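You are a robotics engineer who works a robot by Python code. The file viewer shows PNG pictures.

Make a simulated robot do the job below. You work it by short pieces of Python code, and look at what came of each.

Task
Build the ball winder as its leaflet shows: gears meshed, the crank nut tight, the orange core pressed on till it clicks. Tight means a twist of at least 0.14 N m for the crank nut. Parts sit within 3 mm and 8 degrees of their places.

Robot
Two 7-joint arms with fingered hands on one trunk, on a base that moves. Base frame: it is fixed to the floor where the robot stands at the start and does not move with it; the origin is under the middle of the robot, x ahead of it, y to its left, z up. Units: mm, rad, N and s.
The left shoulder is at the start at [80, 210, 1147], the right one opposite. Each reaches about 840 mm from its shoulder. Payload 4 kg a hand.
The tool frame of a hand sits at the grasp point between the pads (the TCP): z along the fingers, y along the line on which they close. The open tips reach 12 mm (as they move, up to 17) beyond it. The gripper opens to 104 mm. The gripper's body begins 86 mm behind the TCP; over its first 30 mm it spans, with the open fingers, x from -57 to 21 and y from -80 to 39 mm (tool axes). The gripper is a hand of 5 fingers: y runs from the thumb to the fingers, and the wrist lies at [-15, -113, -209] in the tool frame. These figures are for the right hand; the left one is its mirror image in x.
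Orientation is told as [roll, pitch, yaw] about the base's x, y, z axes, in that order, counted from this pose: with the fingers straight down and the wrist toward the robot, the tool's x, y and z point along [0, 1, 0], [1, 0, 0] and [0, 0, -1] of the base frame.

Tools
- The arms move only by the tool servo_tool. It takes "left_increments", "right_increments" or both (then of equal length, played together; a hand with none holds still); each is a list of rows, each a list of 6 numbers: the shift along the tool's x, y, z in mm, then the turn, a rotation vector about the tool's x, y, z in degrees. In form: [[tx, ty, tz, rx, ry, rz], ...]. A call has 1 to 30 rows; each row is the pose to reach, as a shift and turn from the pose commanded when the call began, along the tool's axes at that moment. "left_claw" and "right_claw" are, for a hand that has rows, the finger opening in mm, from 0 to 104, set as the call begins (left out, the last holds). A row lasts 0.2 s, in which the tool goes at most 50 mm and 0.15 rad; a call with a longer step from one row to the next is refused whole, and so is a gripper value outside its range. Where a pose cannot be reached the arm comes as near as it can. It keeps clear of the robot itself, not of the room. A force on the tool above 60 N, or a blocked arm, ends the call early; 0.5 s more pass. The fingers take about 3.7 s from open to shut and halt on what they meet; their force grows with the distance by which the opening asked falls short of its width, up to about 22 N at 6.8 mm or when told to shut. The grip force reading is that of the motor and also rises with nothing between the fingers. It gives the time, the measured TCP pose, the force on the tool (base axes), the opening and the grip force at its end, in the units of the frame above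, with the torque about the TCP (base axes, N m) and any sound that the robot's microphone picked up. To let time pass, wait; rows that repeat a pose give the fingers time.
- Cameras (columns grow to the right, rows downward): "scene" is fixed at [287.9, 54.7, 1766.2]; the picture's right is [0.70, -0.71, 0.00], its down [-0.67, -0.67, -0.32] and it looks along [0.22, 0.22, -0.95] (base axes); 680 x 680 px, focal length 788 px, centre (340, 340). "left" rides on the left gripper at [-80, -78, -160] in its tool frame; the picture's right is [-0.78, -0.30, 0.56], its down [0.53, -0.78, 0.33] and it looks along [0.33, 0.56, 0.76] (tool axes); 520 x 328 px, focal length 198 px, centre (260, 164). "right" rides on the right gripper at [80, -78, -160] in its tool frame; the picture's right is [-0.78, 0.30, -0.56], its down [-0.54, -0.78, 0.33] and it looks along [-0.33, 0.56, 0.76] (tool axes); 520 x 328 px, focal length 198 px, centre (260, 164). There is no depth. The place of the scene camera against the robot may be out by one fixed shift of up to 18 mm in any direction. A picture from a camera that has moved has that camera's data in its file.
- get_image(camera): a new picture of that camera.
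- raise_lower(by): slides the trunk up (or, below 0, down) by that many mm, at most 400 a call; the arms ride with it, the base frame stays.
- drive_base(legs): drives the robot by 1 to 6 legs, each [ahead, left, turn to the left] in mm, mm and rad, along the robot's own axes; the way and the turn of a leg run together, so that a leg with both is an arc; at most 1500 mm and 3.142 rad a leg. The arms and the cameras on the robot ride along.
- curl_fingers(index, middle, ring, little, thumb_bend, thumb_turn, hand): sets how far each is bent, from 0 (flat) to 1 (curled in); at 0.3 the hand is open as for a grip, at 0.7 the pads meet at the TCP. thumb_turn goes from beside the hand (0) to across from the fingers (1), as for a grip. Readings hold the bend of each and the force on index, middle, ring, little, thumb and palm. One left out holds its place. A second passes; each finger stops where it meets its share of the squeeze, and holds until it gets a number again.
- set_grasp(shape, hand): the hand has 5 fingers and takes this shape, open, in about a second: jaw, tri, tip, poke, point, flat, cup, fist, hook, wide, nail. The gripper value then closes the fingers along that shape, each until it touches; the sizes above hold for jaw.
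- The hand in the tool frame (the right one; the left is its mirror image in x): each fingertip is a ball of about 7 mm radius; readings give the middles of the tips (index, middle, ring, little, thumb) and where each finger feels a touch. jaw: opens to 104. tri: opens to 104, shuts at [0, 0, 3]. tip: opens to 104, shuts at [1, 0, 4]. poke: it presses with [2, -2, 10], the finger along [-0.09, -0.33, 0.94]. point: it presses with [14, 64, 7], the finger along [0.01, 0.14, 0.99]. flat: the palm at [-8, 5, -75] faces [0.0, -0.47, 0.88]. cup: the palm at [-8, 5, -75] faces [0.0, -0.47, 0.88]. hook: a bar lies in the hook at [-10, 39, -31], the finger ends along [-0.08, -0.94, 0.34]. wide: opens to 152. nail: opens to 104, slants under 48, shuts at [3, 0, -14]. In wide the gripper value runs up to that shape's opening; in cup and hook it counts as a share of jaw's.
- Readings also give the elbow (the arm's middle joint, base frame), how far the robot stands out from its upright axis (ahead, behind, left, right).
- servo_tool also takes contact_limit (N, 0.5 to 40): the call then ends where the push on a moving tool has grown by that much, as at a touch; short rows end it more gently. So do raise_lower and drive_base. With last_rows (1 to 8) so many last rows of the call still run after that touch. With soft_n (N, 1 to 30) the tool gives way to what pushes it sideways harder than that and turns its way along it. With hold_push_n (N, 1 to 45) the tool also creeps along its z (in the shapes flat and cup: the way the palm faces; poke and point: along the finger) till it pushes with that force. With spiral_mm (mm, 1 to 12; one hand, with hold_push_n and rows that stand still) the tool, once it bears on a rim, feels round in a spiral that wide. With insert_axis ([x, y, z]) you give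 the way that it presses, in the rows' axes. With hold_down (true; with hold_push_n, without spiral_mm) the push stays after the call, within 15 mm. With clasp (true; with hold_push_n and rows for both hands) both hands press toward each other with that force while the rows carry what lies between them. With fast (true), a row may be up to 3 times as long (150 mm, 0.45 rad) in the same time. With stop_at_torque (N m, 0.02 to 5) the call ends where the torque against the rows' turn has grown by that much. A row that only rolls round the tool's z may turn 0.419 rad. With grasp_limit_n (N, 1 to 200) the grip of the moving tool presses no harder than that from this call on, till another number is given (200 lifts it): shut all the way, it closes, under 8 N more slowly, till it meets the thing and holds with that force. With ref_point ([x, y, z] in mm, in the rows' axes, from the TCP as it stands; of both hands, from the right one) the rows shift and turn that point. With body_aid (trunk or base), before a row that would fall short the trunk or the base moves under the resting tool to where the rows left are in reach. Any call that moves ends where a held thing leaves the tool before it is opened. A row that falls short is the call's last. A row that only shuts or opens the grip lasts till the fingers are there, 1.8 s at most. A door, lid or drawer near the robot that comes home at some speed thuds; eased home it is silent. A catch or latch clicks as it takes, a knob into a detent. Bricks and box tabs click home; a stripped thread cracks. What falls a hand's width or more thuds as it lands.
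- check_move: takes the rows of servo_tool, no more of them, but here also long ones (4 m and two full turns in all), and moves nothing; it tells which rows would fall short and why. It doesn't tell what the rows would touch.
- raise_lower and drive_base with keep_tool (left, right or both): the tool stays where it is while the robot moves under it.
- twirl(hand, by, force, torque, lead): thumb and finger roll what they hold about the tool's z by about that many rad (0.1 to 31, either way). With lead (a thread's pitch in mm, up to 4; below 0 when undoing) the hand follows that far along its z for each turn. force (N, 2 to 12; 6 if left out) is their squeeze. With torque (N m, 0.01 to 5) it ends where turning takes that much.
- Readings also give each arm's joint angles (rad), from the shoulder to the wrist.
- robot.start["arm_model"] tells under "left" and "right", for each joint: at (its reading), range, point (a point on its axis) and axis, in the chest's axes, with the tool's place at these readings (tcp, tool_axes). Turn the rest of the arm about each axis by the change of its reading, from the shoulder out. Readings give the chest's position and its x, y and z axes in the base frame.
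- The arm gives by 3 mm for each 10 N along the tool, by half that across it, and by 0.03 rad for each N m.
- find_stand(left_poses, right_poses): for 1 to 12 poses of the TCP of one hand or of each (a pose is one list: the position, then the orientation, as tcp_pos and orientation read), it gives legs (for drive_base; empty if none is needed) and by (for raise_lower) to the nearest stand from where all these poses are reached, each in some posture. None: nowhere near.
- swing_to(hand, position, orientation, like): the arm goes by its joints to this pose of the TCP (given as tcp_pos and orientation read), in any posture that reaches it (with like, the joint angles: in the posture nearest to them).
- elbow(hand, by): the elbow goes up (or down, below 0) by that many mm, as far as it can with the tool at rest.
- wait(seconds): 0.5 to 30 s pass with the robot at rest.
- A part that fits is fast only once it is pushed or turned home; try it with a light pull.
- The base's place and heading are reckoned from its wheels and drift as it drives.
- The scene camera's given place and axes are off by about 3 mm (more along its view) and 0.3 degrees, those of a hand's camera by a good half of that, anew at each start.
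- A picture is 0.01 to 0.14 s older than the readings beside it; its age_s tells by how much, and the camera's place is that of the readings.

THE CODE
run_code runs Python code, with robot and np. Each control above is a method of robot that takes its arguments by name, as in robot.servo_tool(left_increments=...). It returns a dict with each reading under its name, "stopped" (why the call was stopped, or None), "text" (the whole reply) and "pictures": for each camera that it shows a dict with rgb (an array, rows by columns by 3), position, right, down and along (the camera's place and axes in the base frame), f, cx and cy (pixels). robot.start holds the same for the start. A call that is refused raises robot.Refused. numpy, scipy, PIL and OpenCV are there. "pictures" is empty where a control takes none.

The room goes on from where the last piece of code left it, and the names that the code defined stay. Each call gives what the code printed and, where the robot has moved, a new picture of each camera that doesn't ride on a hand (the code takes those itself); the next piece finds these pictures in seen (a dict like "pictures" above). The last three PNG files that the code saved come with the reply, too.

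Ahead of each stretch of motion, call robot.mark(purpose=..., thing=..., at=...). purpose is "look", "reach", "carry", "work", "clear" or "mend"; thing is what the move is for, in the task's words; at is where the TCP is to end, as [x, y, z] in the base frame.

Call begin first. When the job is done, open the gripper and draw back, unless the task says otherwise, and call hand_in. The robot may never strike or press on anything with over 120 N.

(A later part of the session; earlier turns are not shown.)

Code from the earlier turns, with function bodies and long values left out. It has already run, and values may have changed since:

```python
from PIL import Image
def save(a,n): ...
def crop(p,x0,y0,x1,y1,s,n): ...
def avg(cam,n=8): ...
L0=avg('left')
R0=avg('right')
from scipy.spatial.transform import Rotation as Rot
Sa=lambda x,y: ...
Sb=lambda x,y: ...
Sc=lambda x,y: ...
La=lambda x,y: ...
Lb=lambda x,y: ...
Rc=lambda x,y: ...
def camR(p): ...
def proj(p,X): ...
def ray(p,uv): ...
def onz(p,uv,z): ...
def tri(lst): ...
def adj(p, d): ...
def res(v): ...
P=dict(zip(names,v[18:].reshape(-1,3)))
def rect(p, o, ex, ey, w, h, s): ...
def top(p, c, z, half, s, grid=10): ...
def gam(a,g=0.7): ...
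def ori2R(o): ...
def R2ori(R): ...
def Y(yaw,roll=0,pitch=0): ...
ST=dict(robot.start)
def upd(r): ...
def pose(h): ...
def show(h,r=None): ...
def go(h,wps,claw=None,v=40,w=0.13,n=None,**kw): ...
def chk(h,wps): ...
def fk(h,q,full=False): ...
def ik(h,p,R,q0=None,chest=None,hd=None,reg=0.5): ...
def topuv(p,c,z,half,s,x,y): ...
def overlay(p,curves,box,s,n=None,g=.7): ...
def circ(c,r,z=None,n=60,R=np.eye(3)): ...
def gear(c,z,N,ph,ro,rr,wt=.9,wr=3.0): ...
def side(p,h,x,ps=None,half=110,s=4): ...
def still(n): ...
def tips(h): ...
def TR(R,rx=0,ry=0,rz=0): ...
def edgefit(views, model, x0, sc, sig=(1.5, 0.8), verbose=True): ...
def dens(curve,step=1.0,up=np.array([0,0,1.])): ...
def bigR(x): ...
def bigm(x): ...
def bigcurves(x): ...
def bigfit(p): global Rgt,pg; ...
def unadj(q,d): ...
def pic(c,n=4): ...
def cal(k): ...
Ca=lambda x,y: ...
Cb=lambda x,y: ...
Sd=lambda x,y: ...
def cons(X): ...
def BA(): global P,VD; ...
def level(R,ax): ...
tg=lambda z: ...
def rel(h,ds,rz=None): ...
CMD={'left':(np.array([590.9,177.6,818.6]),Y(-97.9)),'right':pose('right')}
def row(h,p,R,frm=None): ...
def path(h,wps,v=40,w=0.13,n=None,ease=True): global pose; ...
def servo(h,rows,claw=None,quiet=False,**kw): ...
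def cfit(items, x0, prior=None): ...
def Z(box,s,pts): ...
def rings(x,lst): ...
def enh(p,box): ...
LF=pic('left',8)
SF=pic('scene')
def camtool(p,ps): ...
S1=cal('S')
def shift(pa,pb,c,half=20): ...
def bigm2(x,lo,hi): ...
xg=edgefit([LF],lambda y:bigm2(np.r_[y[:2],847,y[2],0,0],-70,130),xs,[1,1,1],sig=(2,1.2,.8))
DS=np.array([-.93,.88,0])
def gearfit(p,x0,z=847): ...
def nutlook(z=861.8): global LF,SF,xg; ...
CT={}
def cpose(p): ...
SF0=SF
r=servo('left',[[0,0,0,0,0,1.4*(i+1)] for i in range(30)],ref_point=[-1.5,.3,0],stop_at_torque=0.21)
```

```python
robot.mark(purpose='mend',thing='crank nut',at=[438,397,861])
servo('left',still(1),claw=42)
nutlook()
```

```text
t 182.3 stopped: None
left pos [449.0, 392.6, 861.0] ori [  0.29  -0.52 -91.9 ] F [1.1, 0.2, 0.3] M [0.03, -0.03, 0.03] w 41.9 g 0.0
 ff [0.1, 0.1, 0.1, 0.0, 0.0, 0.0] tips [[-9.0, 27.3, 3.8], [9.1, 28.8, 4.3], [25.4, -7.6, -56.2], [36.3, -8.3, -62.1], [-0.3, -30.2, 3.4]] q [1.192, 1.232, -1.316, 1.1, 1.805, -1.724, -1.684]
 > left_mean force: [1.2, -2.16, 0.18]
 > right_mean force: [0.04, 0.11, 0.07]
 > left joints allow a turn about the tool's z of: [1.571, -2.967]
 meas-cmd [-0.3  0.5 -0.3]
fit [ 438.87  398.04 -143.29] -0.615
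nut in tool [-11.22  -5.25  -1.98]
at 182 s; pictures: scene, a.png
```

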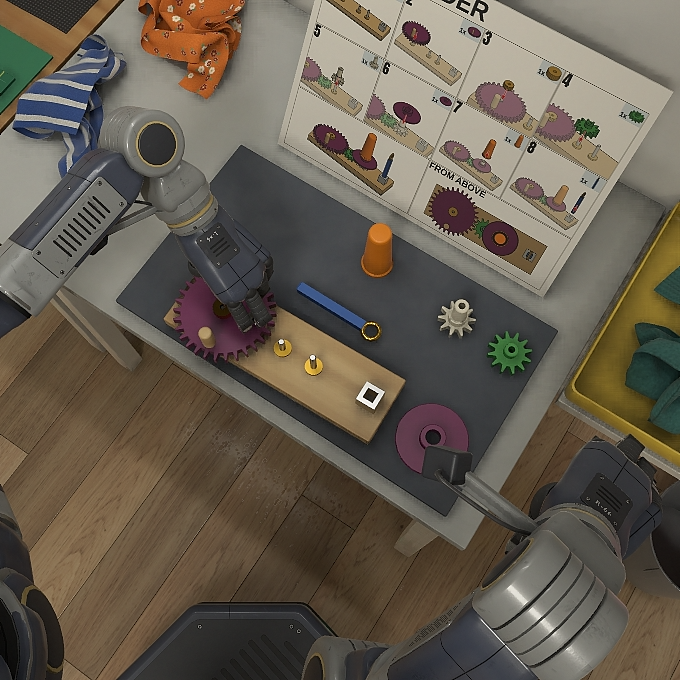

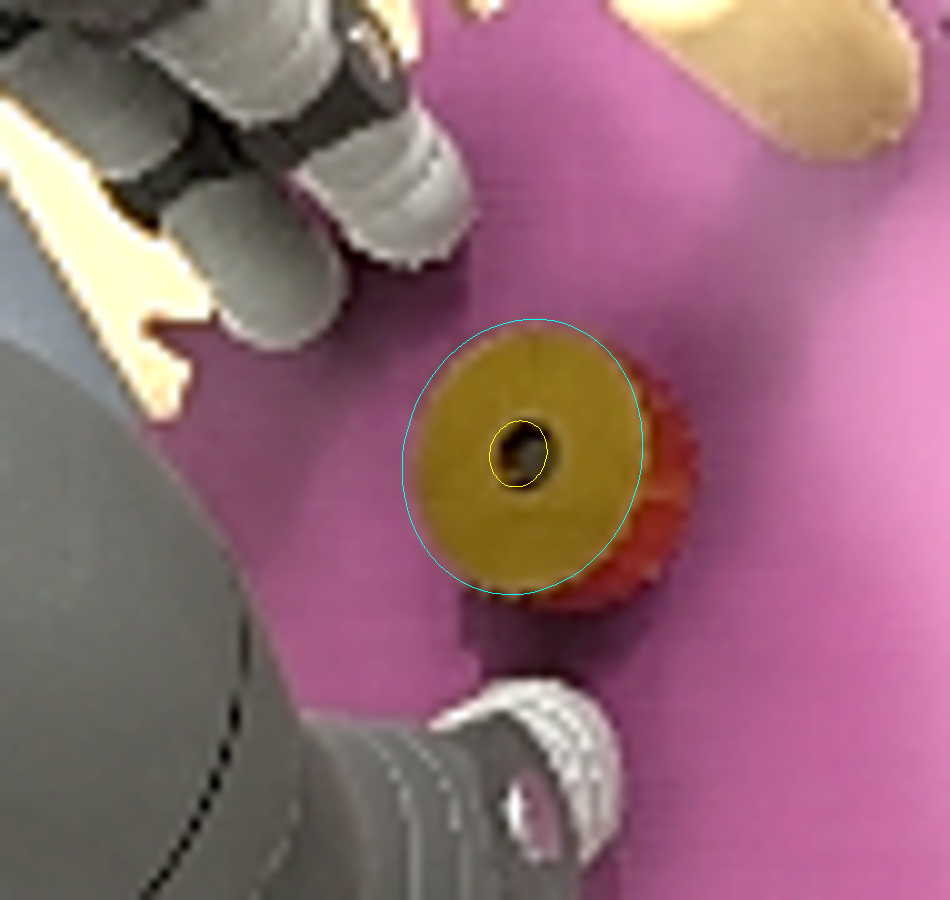

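```python
n0=np.array([-11.6,-5.4,0]);rows=[]
for f in (.2,.5,.8,1):
    a=-22*f;want=n0*(1-f)+np.array([.5,-.3,0])*f
    t=n0-Rot.from_euler('z',a,degrees=True).apply(want);rows.append([t[0],t[1],0,0,0,a])
servo('left',rows,quiet=True);xg[2]=-155;nutlook()
robot.mark(purpose='work',thing='crank nut',at=[438,397,861])
servo('left',still(2),claw=0,grasp_limit_n=200)
nutlook();Image.open('a.png').save('b.png')
def twist(step,n,Tmax=.19):
    for i in range(n):
        r=servo('left',[[0,0,0,0,0,step/2],[0,0,0,0,0,step]],quiet=True);R=pose('left')[1]
        F=R.T@ST['left_force'];T=ST['left_moment'][2];tp=ST['left_fingertips']
        print(round(np.degrees(ST['left_orientation'][2]),1),'T',T,'F',F,ST['left_finger forces'],tp[0],tp[1],tp[4],ST.get('left_touch'),r['stopped'],[l for l in r['text'].split('\n') if 'sound' in l or 'hear' in l])
        if T>=Tmax or np.linalg.norm(F[:2])>7 or abs(tp[4][1])<13: break
twist(3,5)
nutlook()
```

```text
fit [ 438.77  397.36 -155.06] -0.678
nut in tool [ 0.56  4.64 -0.7 ]
t 186.2 stopped: None
left pos [436.4, 401.8, 861.9] ori [  0.17  -0.23 -70.13] F [0.3, 2.2, -0.3] M [0.0, 0.01, -0.04] w 16.8 g 22.5
 ff [9.2, 10.7, 0.1, 0.0, 21.2, 0.0] tips [[-9.0, 17.8, 3.8], [9.2, 18.3, 4.5], [24.7, -5.0, -65.2], [37.1, -5.4, -69.4], [0.4, -13.0, 3.0]] q [1.384, 1.164, -1.314, 1.307, 1.74, -1.55, -1.351]
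 > left_mean force: [0.2, 0.32, 0.03]
 > left_touch: [[-6.4, 15.2, 3.3], [7.3, 13.7, 4.1], -, -, [0.1, -7.8, 3.1]]
 > right_mean force: [0.13, 0.01, -0.05]
 > left joints allow a turn about the tool's z of: [1.92, -2.618]
 meas-cmd [-1.11  4.38  0.72]
fit [ 438.85  397.29 -155.11] -0.697
nut in tool [ 0.47  4.55 -1.26]
-72.7 T 0.03 F [ 2.61 -0.97 -0.3 ] [9.5, 11.0, 0.1, 0.1, 20.5, 0.1] [-9.0, 17.8, 3.8] [9.2, 18.3, 4.5] [0.4, -13.0, 3.0] [[-6.9, 15.3, 5.0], [7.5, 13.5, 4.1], None, None, [0.7, -7.7, 2.5]] None []
-75.7 T 0.06 F [ 5.27 -1.24 -0.37] [8.7, 11.5, 0.0, 0.0, 21.2, 0.0] [-9.0, 17.8, 3.8] [9.4, 17.3, 3.6] [-1.3, -13.2, 2.2] [[-7.2, 14.4, 4.5], [6.6, 13.3, 2.9], None, None, [-0.5, -8.1, 2.6]] None []
-78.4 T 0.05 F [ 4.29 -1.98 -0.28] [9.3, 11.6, 0.0, 0.0, 21.3, 0.1] [-9.0, 17.8, 3.8] [9.4, 17.3, 3.6] [-2.3, -12.8, 2.3] [[-6.4, 14.3, 4.3], [7.4, 12.7, 2.5], None, None, [-1.8, -8.4, 3.2]] None []
fit [ 437.95  396.94 -155.62] -0.654
nut in tool [-0.    4.73 -1.34]
at 188 s; pictures: scene, b.png, a.png
```

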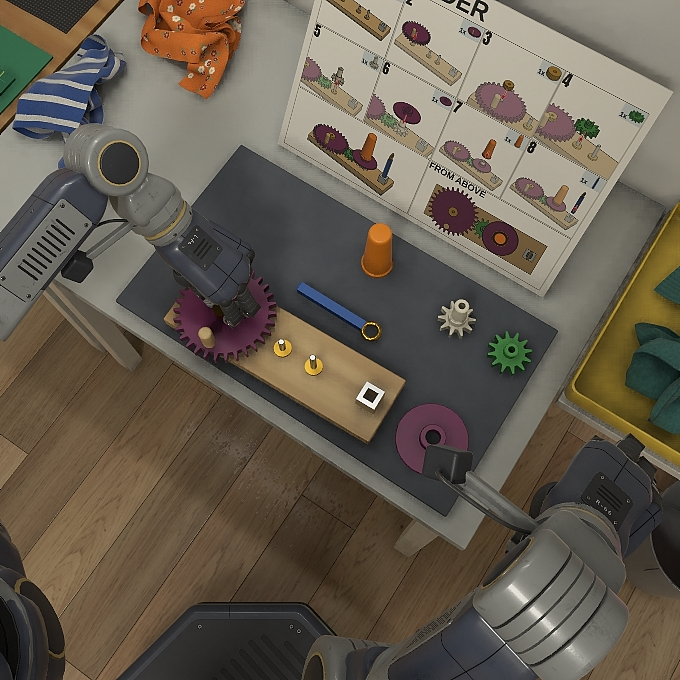

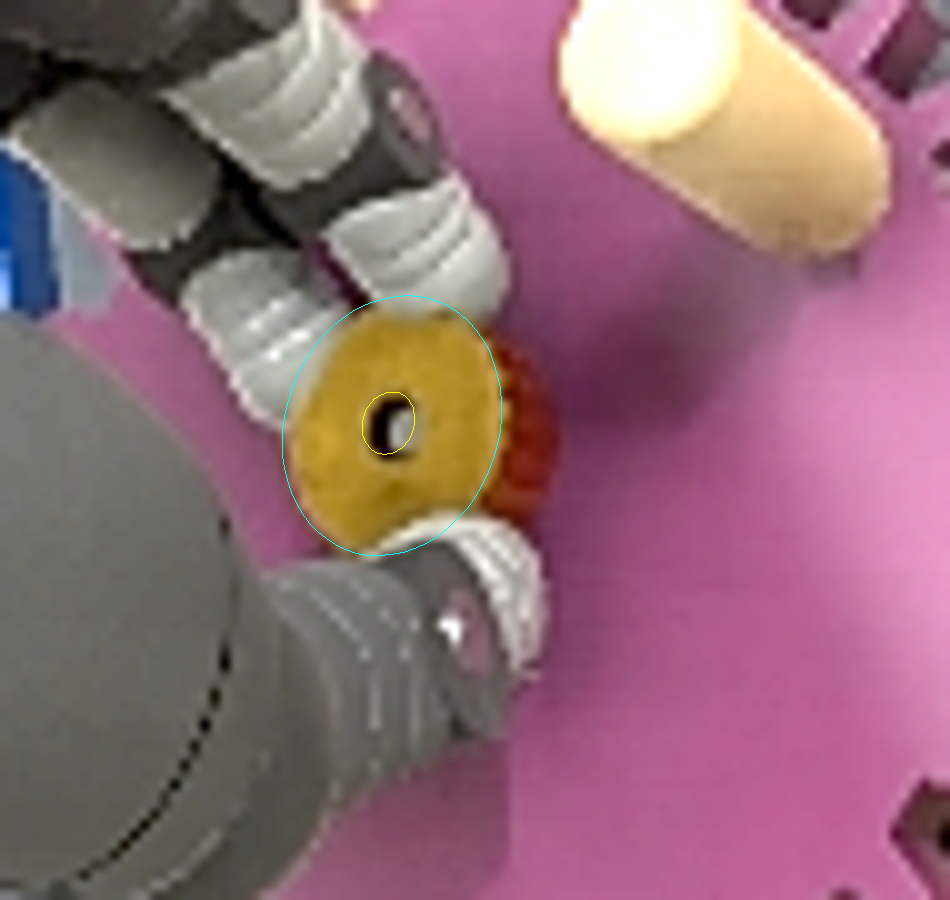

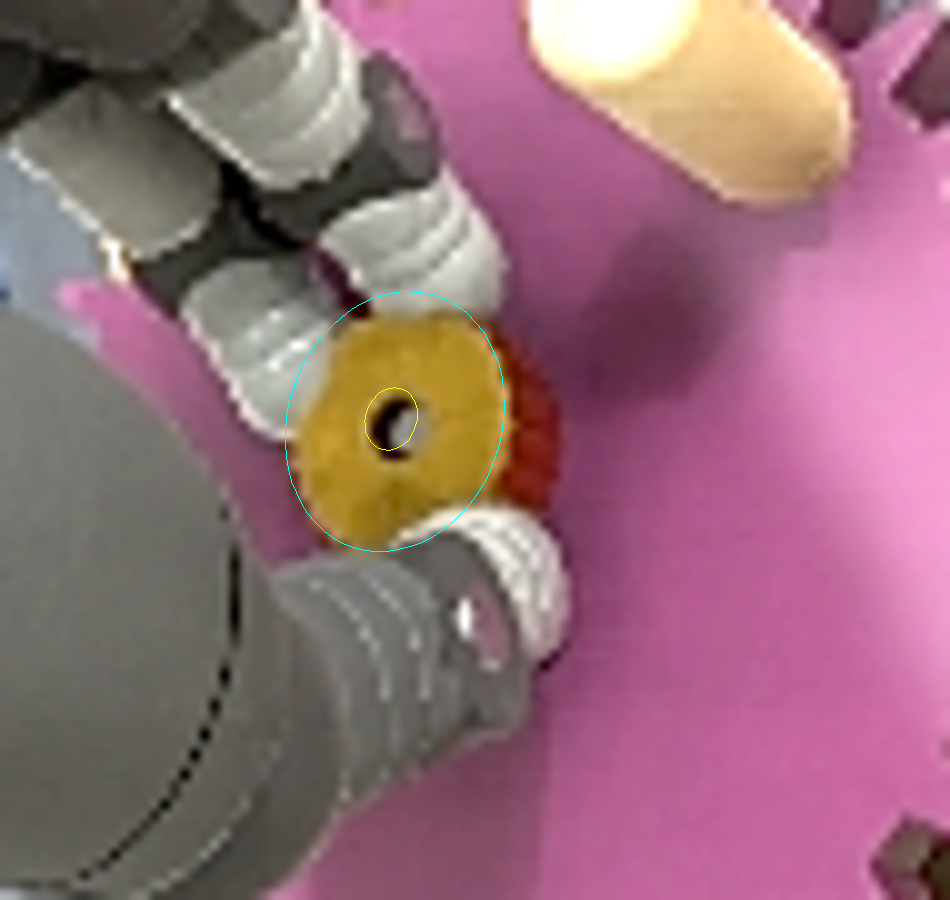

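```python
def boardfit(p):
    # board pose from washers 2,3 and socket in the scene picture, relative to the first picture
    out={}
    sc=np.mean([P[k] for k in('sFL','sFR','sNL','sNR')],0)
    for n,c,g in(('w2',P['w2'],[-6,5]),('w3',P['w3'],[-5,5]),('sock',sc,[-2,5])):
        q=dict(p);q['position']=p['position']-np.r_[g,0];s=shift(S1,q,c,14);out[n]=c+np.r_[s[:2]+g,0];print(n,out[n],s[2])
    return out
B=boardfit(SF)
ub=(B['sock']-B['w2'])[:2];ub/=np.linalg.norm(ub);print('board angle',np.degrees(np.arctan2(ub[1],ub[0])))
hp_=(B['w3'][:2]+B['sock'][:2])/2-3*ub;print(hp_)
chk('right',[((490,120,980),Y(20)),((*hp_,900),Y(30)),((*hp_,842),Y(30))])
L1=cal('L');LC=cal('LC');R1=cal('R')
g=P['green'];w_=P['white']
cv=[circ(g,9),circ(g,9,818.5),gear(g,818.5,12,17,28,17.5),gear(g,808.5,12,17,28,17.5),circ(w_,9),circ(w_,11.5,831),gear(w_,818.5,10,20,24,13.5)]
overlay(LC,cv,(238,22,290,88),16,'a.png');overlay(L1,cv,(350,35,425,95),14,'b.png');overlay(S1,cv,(435,292,540,380),11,'c.png')
```

```text
w2 [457.32 315.2  834.73] 0.8358127474784851
w3 [467.78 271.35 834.72] 0.9395414590835571
sock [486.76 193.43 854.75] 0.9717109799385071
board angle -76.41008620952111
[476.56 235.31]
every row is in reach
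right fingertips at the last pose, as now bent (base frame): [[522.0, 268.0, 838.0], [532.0, 254.0, 837.0], [540.0, 239.0, 841.0], [546.0, 225.0, 860.0], [424.0, 204.0, 839.0]]
at 188 s; pictures: scene, a.png, b.png, c.png
```

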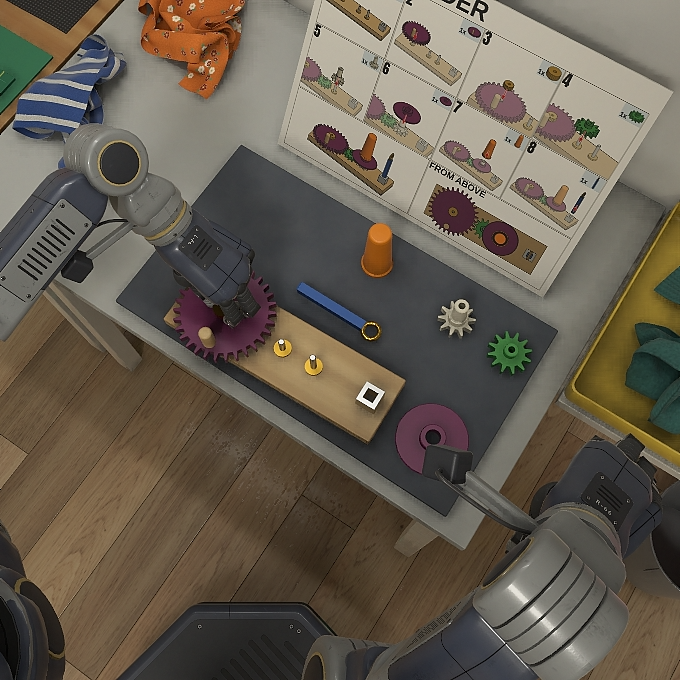

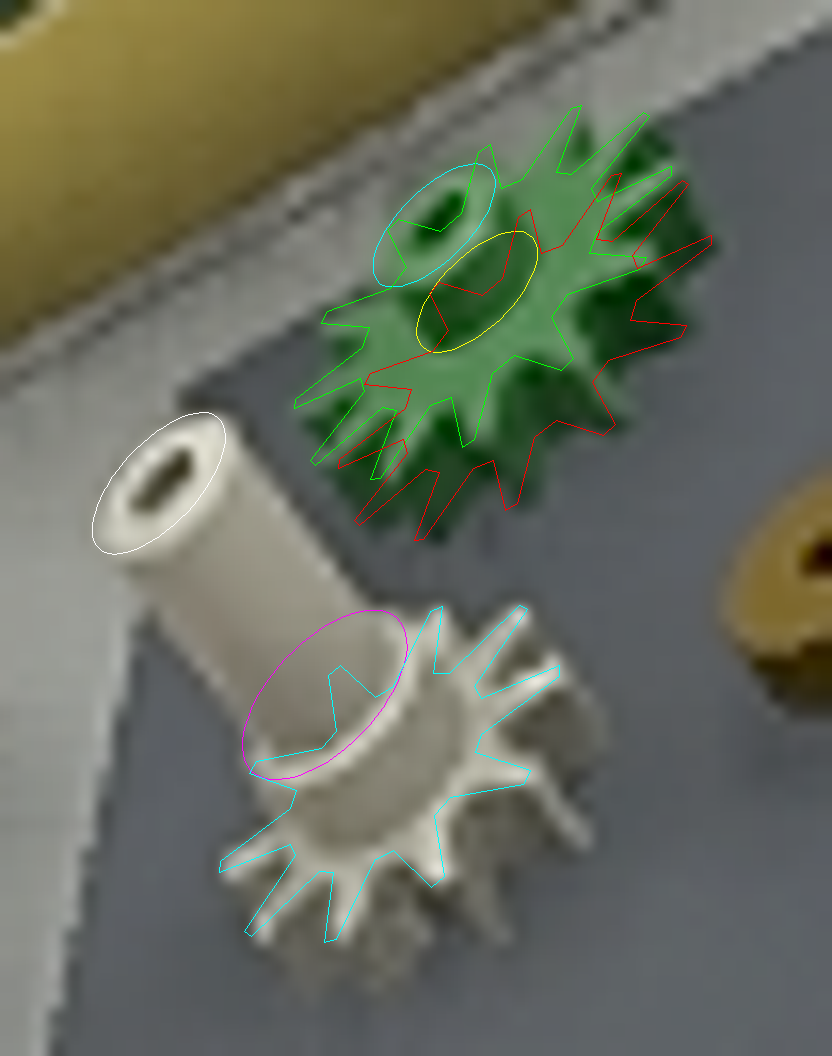

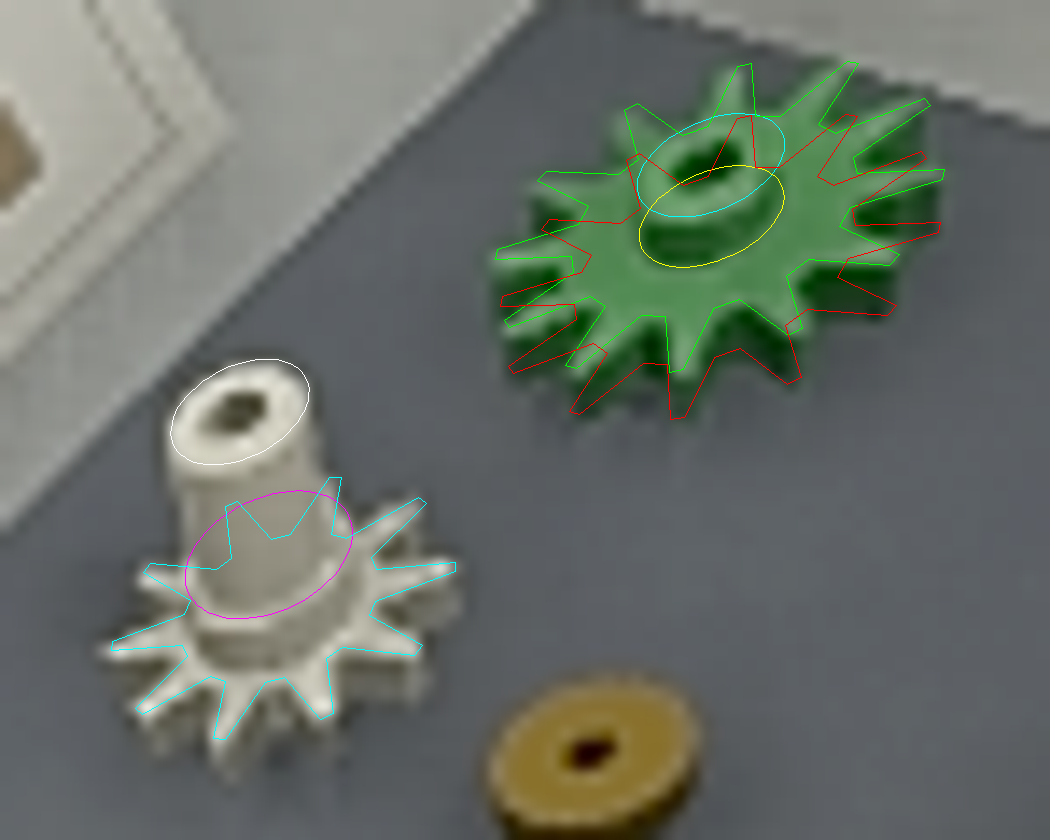

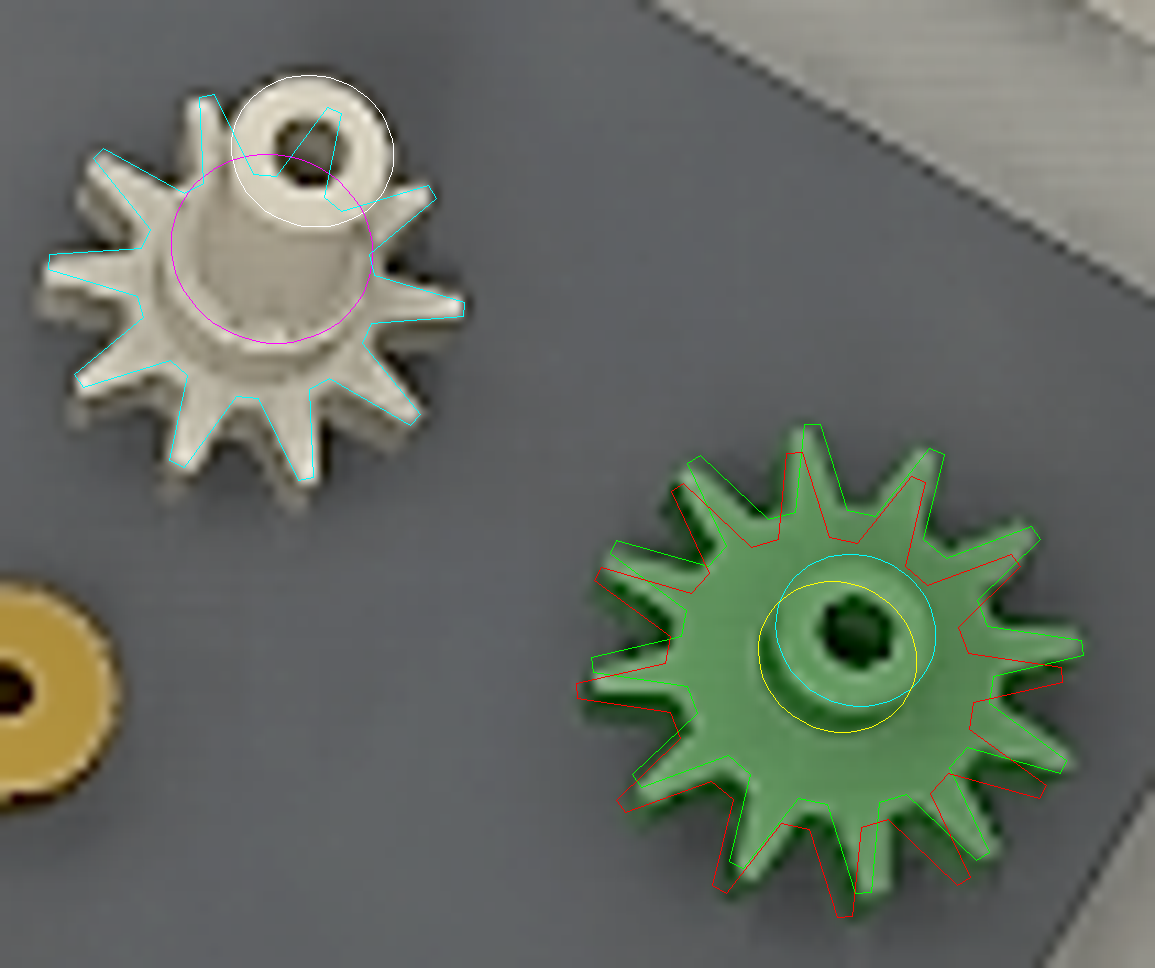

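```python
robot.mark(purpose='reach',thing='base board',at=[476,235,841])
r=upd(robot.set_grasp(shape='tri',hand='right'));show('right',r)
CMD['right']=(np.array([492.8,-20.8,1059.6]),Y(0))
go('right',[((482,190,935),Y(24)),((476.5,235,868),Y(30)),((476.5,235,850),Y(30))],claw=6,v=25)
RF=pic('right');SF=pic('scene');crop(gam(RF['rgb']),0,0,520,328,2,'a.png');print(tips('right'));show('left')
```

```text
t 189.2 stopped: None
right pos [494.0, -20.0, 1060.2] ori [-0.11  0.06  0.  ] F [-0.3, -0.2, -0.7] M [0.0, 0.03, 0.02] w 102.1 g 0.1
 ff [0.0, 0.0, 0.0, 0.1, 0.0, 0.0] tips [[9.2, 57.9, 2.8], [-9.0, 58.6, 3.5], [-25.5, -7.3, -51.4], [-37.1, -9.0, -57.7], [0.3, -58.9, 2.1]] q [-0.826, 1.101, 0.379, 1.712, -0.735, -2.011, -0.038]
 > left_touch: [[-7.4, 14.1, 4.0], [6.8, 12.7, 2.4], -, -, [-1.0, -9.0, 3.1]]
t 193.4 stopped: None
right pos [476.2, 234.6, 850.7] ori [ 0.11  0.11 29.97] F [-0.5, 0.1, 0.5] M [-0.04, 0.01, 0.0] w 5.8 g 0.1
 ff [0.1, 0.1, 0.1, 0.0, 0.1, 0.0] tips [[8.6, 10.5, 4.5], [-9.4, 9.8, 3.8], [-24.9, -7.4, -55.1], [-36.9, -7.4, -61.7], [0.3, -11.4, 2.9]] q [-1.173, 0.888, 0.546, 1.121, -0.522, -1.258, 0.133]
 > left_touch: [[-7.0, 14.3, 4.1], [7.8, 12.6, 2.8], -, -, [-0.3, -8.4, 3.2]]
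 > right joints allow a turn about the tool's z of: [1.222, -1.571]
 meas-cmd [-0.3 -0.4  0.7]
[[480.99 247.3  846.2 ]
 [489.37 231.35 846.86]
 [482.38 209.29 905.76]
 [488.39 198.89 912.34]
 [466.17 229.17 847.82]]
t 193.4 stopped: None
left pos [437.1, 401.6, 861.7] ori [  0.29  -0.17 -78.32] F [3.1, 1.8, -0.1] M [0.01, -0.03, 0.19] w 16.4 g 22.0
 ff [8.5, 13.8, 0.1, 0.1, 21.8, 0.0] tips [[-9.0, 17.8, 3.8], [8.9, 17.5, 4.5], [25.0, -4.8, -66.6], [37.1, -5.4, -69.4], [1.2, -12.9, 2.7]] q [1.326, 1.183, -1.304, 1.239, 1.765, -1.627, -1.48]
at 193 s; pictures: scene, a.png
```

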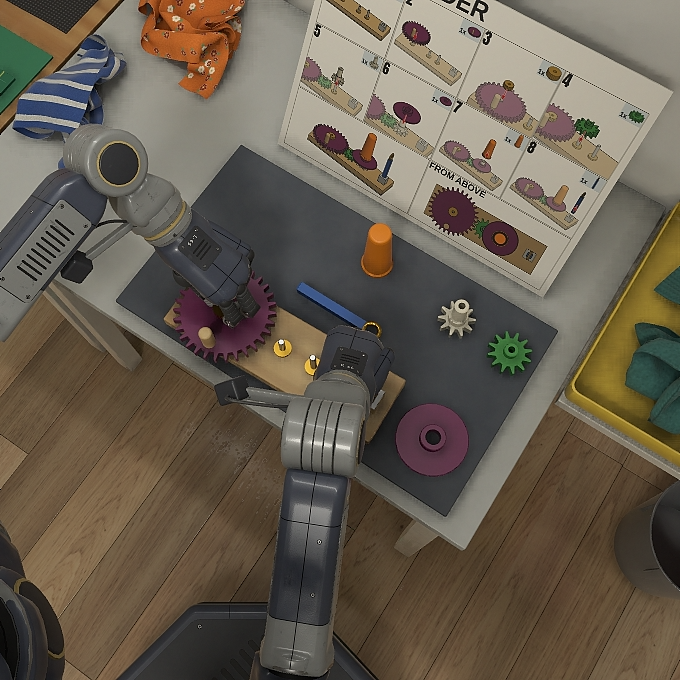

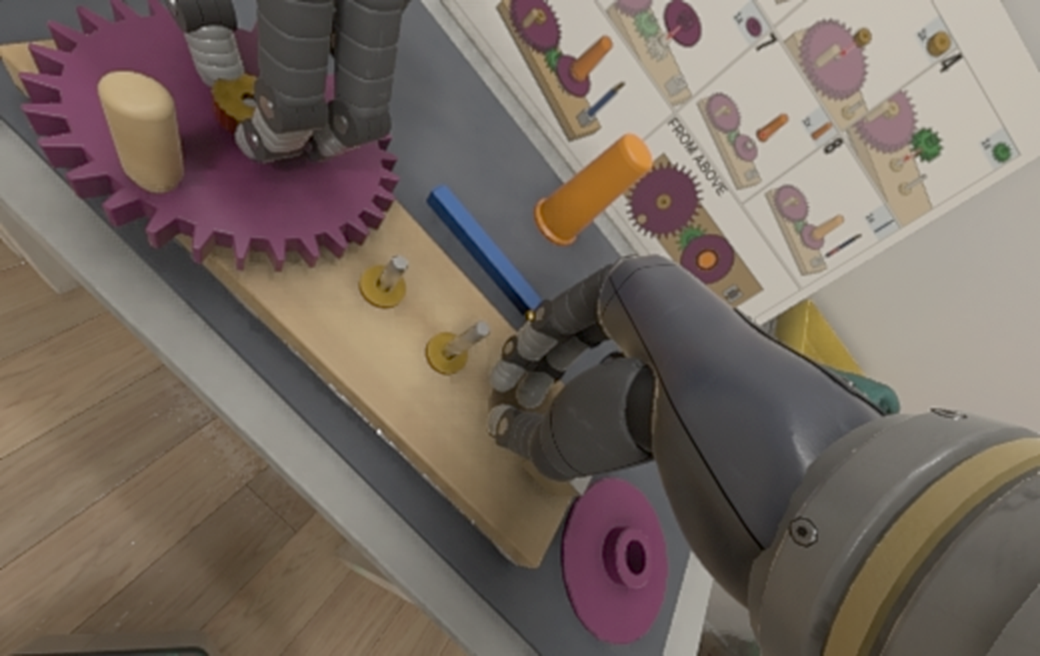

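```python
def lt():
    R=pose('left')[1];F=R.T@ST['left_force'];tp=ST['left_fingertips']
    print('L yaw',round(np.degrees(ST['left_orientation'][2]),1),'T',ST['left_moment'][2],'Tnut',round(ST['left_moment'][2]-.0046*F[0],3),'F',F,ST['left_finger forces'],tp[0],tp[1],tp[4],'RF',ST['right_force'])
    return ST['left_moment'][2]-.0046*F[0]
robot.mark(purpose='work',thing='base board',at=[476,235,841])
servo('right',[[0,0,4,0,0,0],[0,0,8,0,0,0]]+[[0,0,9,0,0,0]]*3,hold_push_n=18,hold_down=True);lt()
nutlook()
```

```text
t 194.6 stopped: None
right pos [477.0, 235.9, 844.2] ori [ 0.57 -0.11 29.91] F [-3.0, -1.8, 21.1] M [-0.09, 0.37, 0.01] w 6.7 g 0.0
 ff [0.2, 0.1, 0.0, 0.0, 19.9, 0.0] tips [[8.6, 10.5, 4.5], [-9.4, 9.8, 3.8], [-24.9, -7.4, -55.1], [-36.9, -7.4, -61.7], [-0.4, -12.2, 3.0]] q [-1.164, 0.883, 0.545, 1.096, -0.513, -1.23, 0.143]
 > left_mean force: [4.41, 2.83, 0.3]
 > left_touch: [[-6.6, 14.4, 4.4], [7.9, 13.7, 3.9], -, -, [-0.2, -8.2, 2.5]]
 > right_mean force: [-4.25, -2.3, 21.04]
 > right_still pressing with: 18
 > right_touch: [-, -, -, -, [2.4, -15.6, 12.1]]
 > right joints allow a turn about the tool's z of: [1.222, -1.571]
 meas-cmd [0. 0. 0.]
L yaw -78.3 T 0.16 Tnut 0.142 F [ 3.87 -2.36 -1.18] [8.8, 14.7, 0.0, 0.1, 21.9, 0.0] [-9.0, 17.8, 3.8] [8.9, 17.5, 4.5] [1.2, -12.9, 2.7] RF [-3.0, -1.8, 21.1]
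fit [ 436.67  396.29 -155.69] -0.655
nut in tool [ 0.72  4.43 -2.45]
at 195 s; pictures: scene, a.png
```

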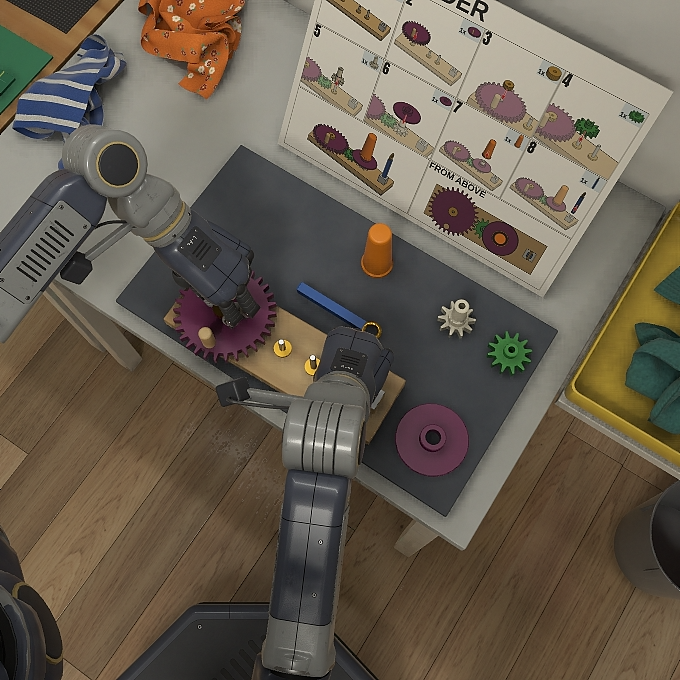

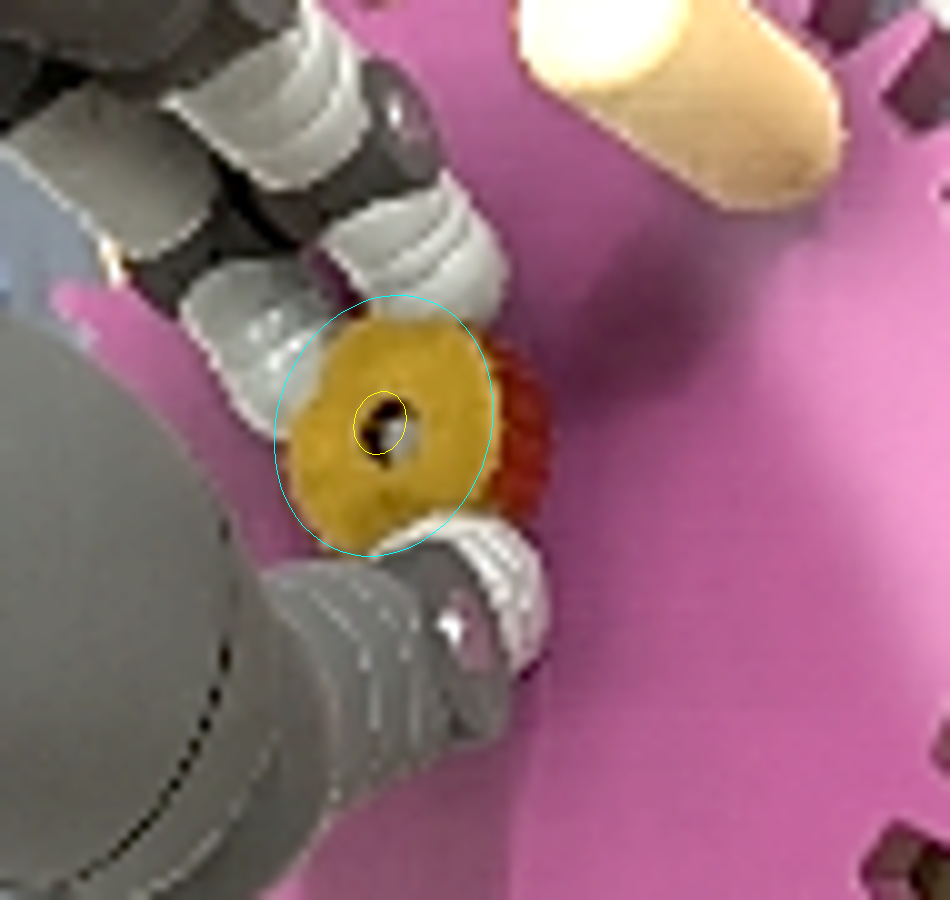

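```python
robot.mark(purpose='work',thing='crank nut',at=[436,401,861])
Ts=[]
for i in range(4):
    r=servo('left',[[-.45,-.15,0,0,0,1],[-.9,-.3,0,0,0,2]],quiet=True);Ts.append(lt())
    print(r['stopped'],[l for l in r['text'].split('\n') if l.split(':')[0] not in robot.start and 'touch' not in l and 'joints' not in l])
    if np.mean(Ts[-2:])>.215 and len(Ts)>1 or abs(ST['left_fingertips'][4][0])>3.5 or Ts[-1]>.27: break
nutlook()
```

```text
L yaw -80.1 T 0.25 Tnut 0.228 F [ 4.88 -2.9  -0.55] [8.4, 15.1, 0.0, 0.0, 22.3, 0.0] [-9.0, 17.8, 3.8] [8.9, 17.5, 4.5] [1.2, -12.9, 2.7] RF [-2.4, -2.9, 18.3]
None ['right_still pressing with: 18']
L yaw -82.3 T 0.28 Tnut 0.247 F [ 7.21 -1.15  0.45] [8.5, 16.9, 0.1, 0.0, 22.0, 0.0] [-9.0, 17.8, 3.8] [9.6, 16.6, 4.0] [1.2, -12.9, 2.7] RF [-3.8, -1.9, 19.1]
None ['right_still pressing with: 18']
fit [ 437.05  396.85 -155.15] -0.635
nut in tool [ 1.64  4.33 -1.14]
at 196 s; pictures: scene, a.png
```

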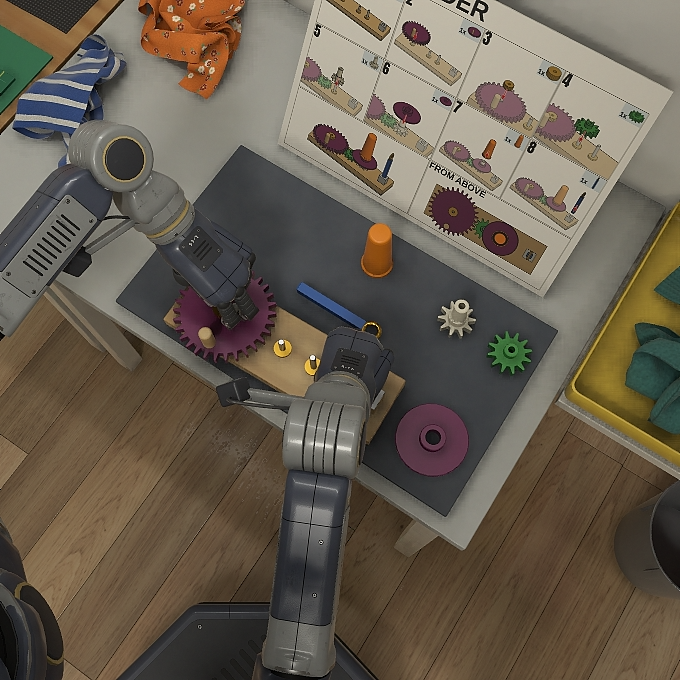

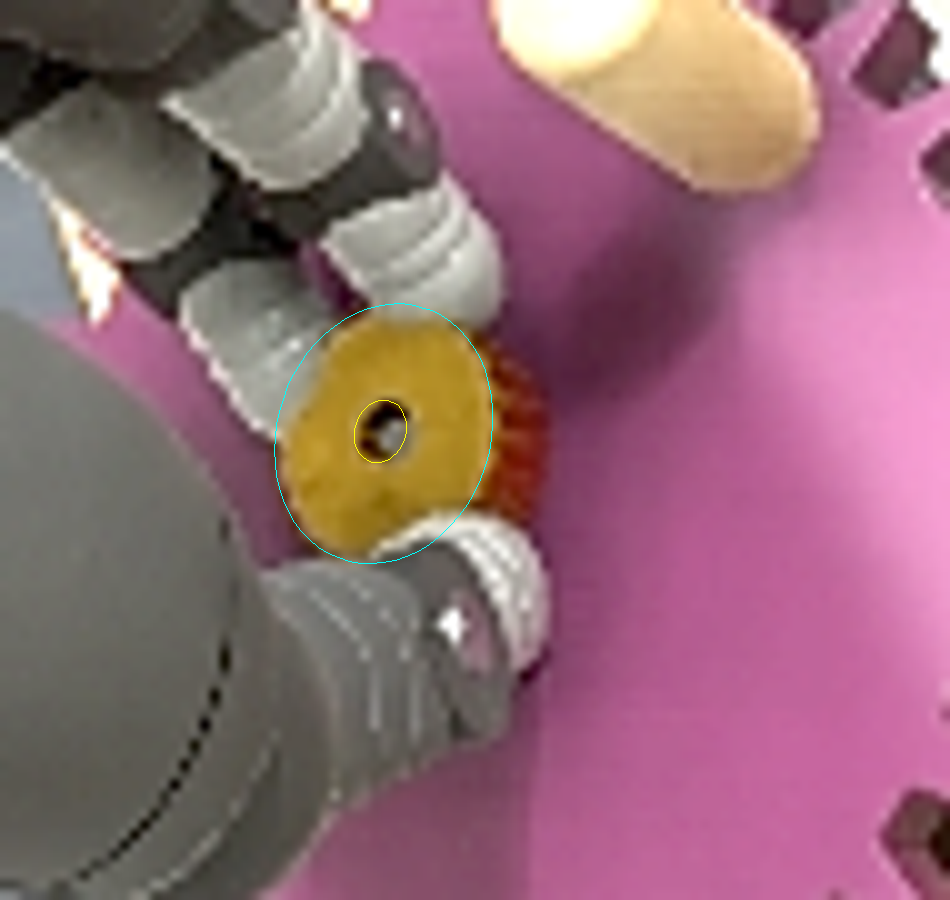

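```python
def both(wl,wr,cl=None,cr=None,v=35,w=.13,n=None):
    N=n or max(len(path('left',wl,v,w)),len(path('right',wr,v,w)))
    rows={'left':path('left',wl,v,w,N),'right':path('right',wr,v,w,N)}
    a=dict(left_increments=rows['left'],right_increments=rows['right'])
    if cl is not None:a['left_claw']=cl
    if cr is not None:a['right_claw']=cr
    r=upd(robot.servo_tool(**a))
    for h in rows:
        p0,R=CMD[h];CMD[h]=pose(h) if r['stopped'] else (p0+R@np.array(rows[h][-1][:3]),R@Rot.from_rotvec(np.radians(rows[h][-1][3:])).as_matrix())
        show(h,r if h=='right' else None);print(' meas-cmd',pose(h)[0]-CMD[h][0])
    return r
robot.mark(purpose='clear',thing='crank nut',at=[470,450,935])
servo('left',still(1),claw=40)
CMD['left']=pose('left');CMD['right']=(np.array([476.5,235,838]),Y(30))
G=P['green']+DS
if max(ST['left_finger forces'])<.7:
    robot.mark(purpose='reach',thing='green gear',at=[658,114,830])
    both([((437,403,900),Y(-80)),((475,450,935),Y(-65))],[((479,232,895),Y(30)),((630,120,895),Y(32)),((G[0],G[1],850),Y(32))],cl=40,cr=32,v=30)
    RG=pic('right');SG=pic('scene');LG=pic('left')
    crop(gam(RG['rgb']),0,0,520,328,2,'b.png');crop(gam(LG['rgb']),0,0,520,328,2,'c.png')
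    overlay(RG,[circ(G,9),gear(G,818.5,12,18,28,17.5)],(180,150,300,260),8,'a.png')
```

```text
t 199.7 stopped: None
left pos [437.7, 401.2, 860.6] ori [  0.46  -0.29 -82.96] F [-0.1, -0.1, 0.8] M [0.03, -0.01, 0.0] w 39.2 g 0.2
 ff [0.0, 0.1, 0.0, 0.1, 0.7, 0.0] tips [[-9.0, 27.1, 4.0], [8.3, 27.6, 3.4], [25.6, -6.9, -55.4], [36.6, -8.1, -62.5], [-0.1, -27.5, 3.5]] q [1.285, 1.192, -1.299, 1.18, 1.77, -1.669, -1.566]
 > left_mean force: [0.07, -0.12, 0.39]
 > left_touch: [-, -, -, -, [-3.8, -31.6, 12.9]]
 > right_mean force: [-2.62, -1.27, 17.37]
 > right_still pressing with: 18
 > right_touch: [[5.6, 12.1, 12.0], -, -, -, [2.7, -15.6, 11.4]]
 > left joints allow a turn about the tool's z of: [1.745, -2.793]
 meas-cmd [ 2.06  3.51 -0.56]
at 200 s; pictures: scene
```

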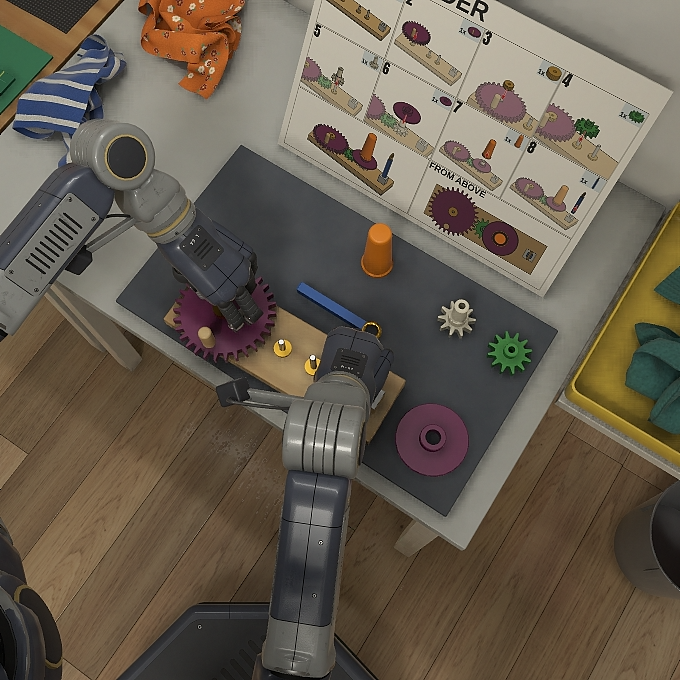

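```python
robot.mark(purpose='reach',thing='green gear',at=[658,114,830])
both([((437,403,900),Y(-80)),((475,450,935),Y(-65))],[((479,232,895),Y(30)),((635,119,895),Y(32)),((G[0],G[1],852),Y(32))],cl=40,cr=32,v=30)
RG=pic('right');SG=pic('scene');LG=pic('left')
crop(gam(RG['rgb']),0,0,520,328,2,'b.png');crop(gam(LG['rgb']),0,0,520,328,2,'c.png')
overlay(RG,[circ(G,9),gear(G,818.5,12,18,28,17.5)],(180,150,300,260),8,'a.png')
```

```text
t 203.0 stopped: None
left pos [470.8, 449.7, 935.5] ori [ -0.4   -0.23 -65.15] F [0.6, 0.3, -0.3] M [-0.03, 0.01, 0.01] w 41.4 g 0.1
 ff [0.0, 0.1, 0.0, 0.1, 0.1, 0.1] tips [[-9.0, 27.1, 4.0], [8.3, 27.6, 3.4], [25.6, -6.9, -55.4], [36.2, -8.5, -62.1], [-0.4, -28.2, 1.1]] q [1.264, 1.34, -1.178, 1.065, 1.813, -1.658, -1.325]
 meas-cmd [-4.2 -0.3  0.5]
t 203.0 stopped: None
right pos [658.5, 111.0, 845.9] ori [-0.29  0.17 31.97] F [0.9, 0.3, -0.3] M [0.0, 0.0, -0.03] w 32.0 g 0.0
 ff [0.0, 0.0, 0.0, 0.0, 0.0, 0.0] tips [[9.6, 22.9, 4.1], [-8.4, 22.6, 3.5], [-24.9, -7.4, -55.1], [-36.9, -7.4, -61.7], [-0.1, -23.2, 2.8]] q [-0.656, 1.119, 0.581, 0.667, -0.353, -1.066, -0.286]
 > left joints allow a turn about the tool's z of: [1.571, -4.363]
 > right joints allow a turn about the tool's z of: [1.047, -0.524]
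 meas-cmd [ 0.26 -3.56 -6.1 ]
at 203 s; pictures: scene, b.png, c.png, a.png
```

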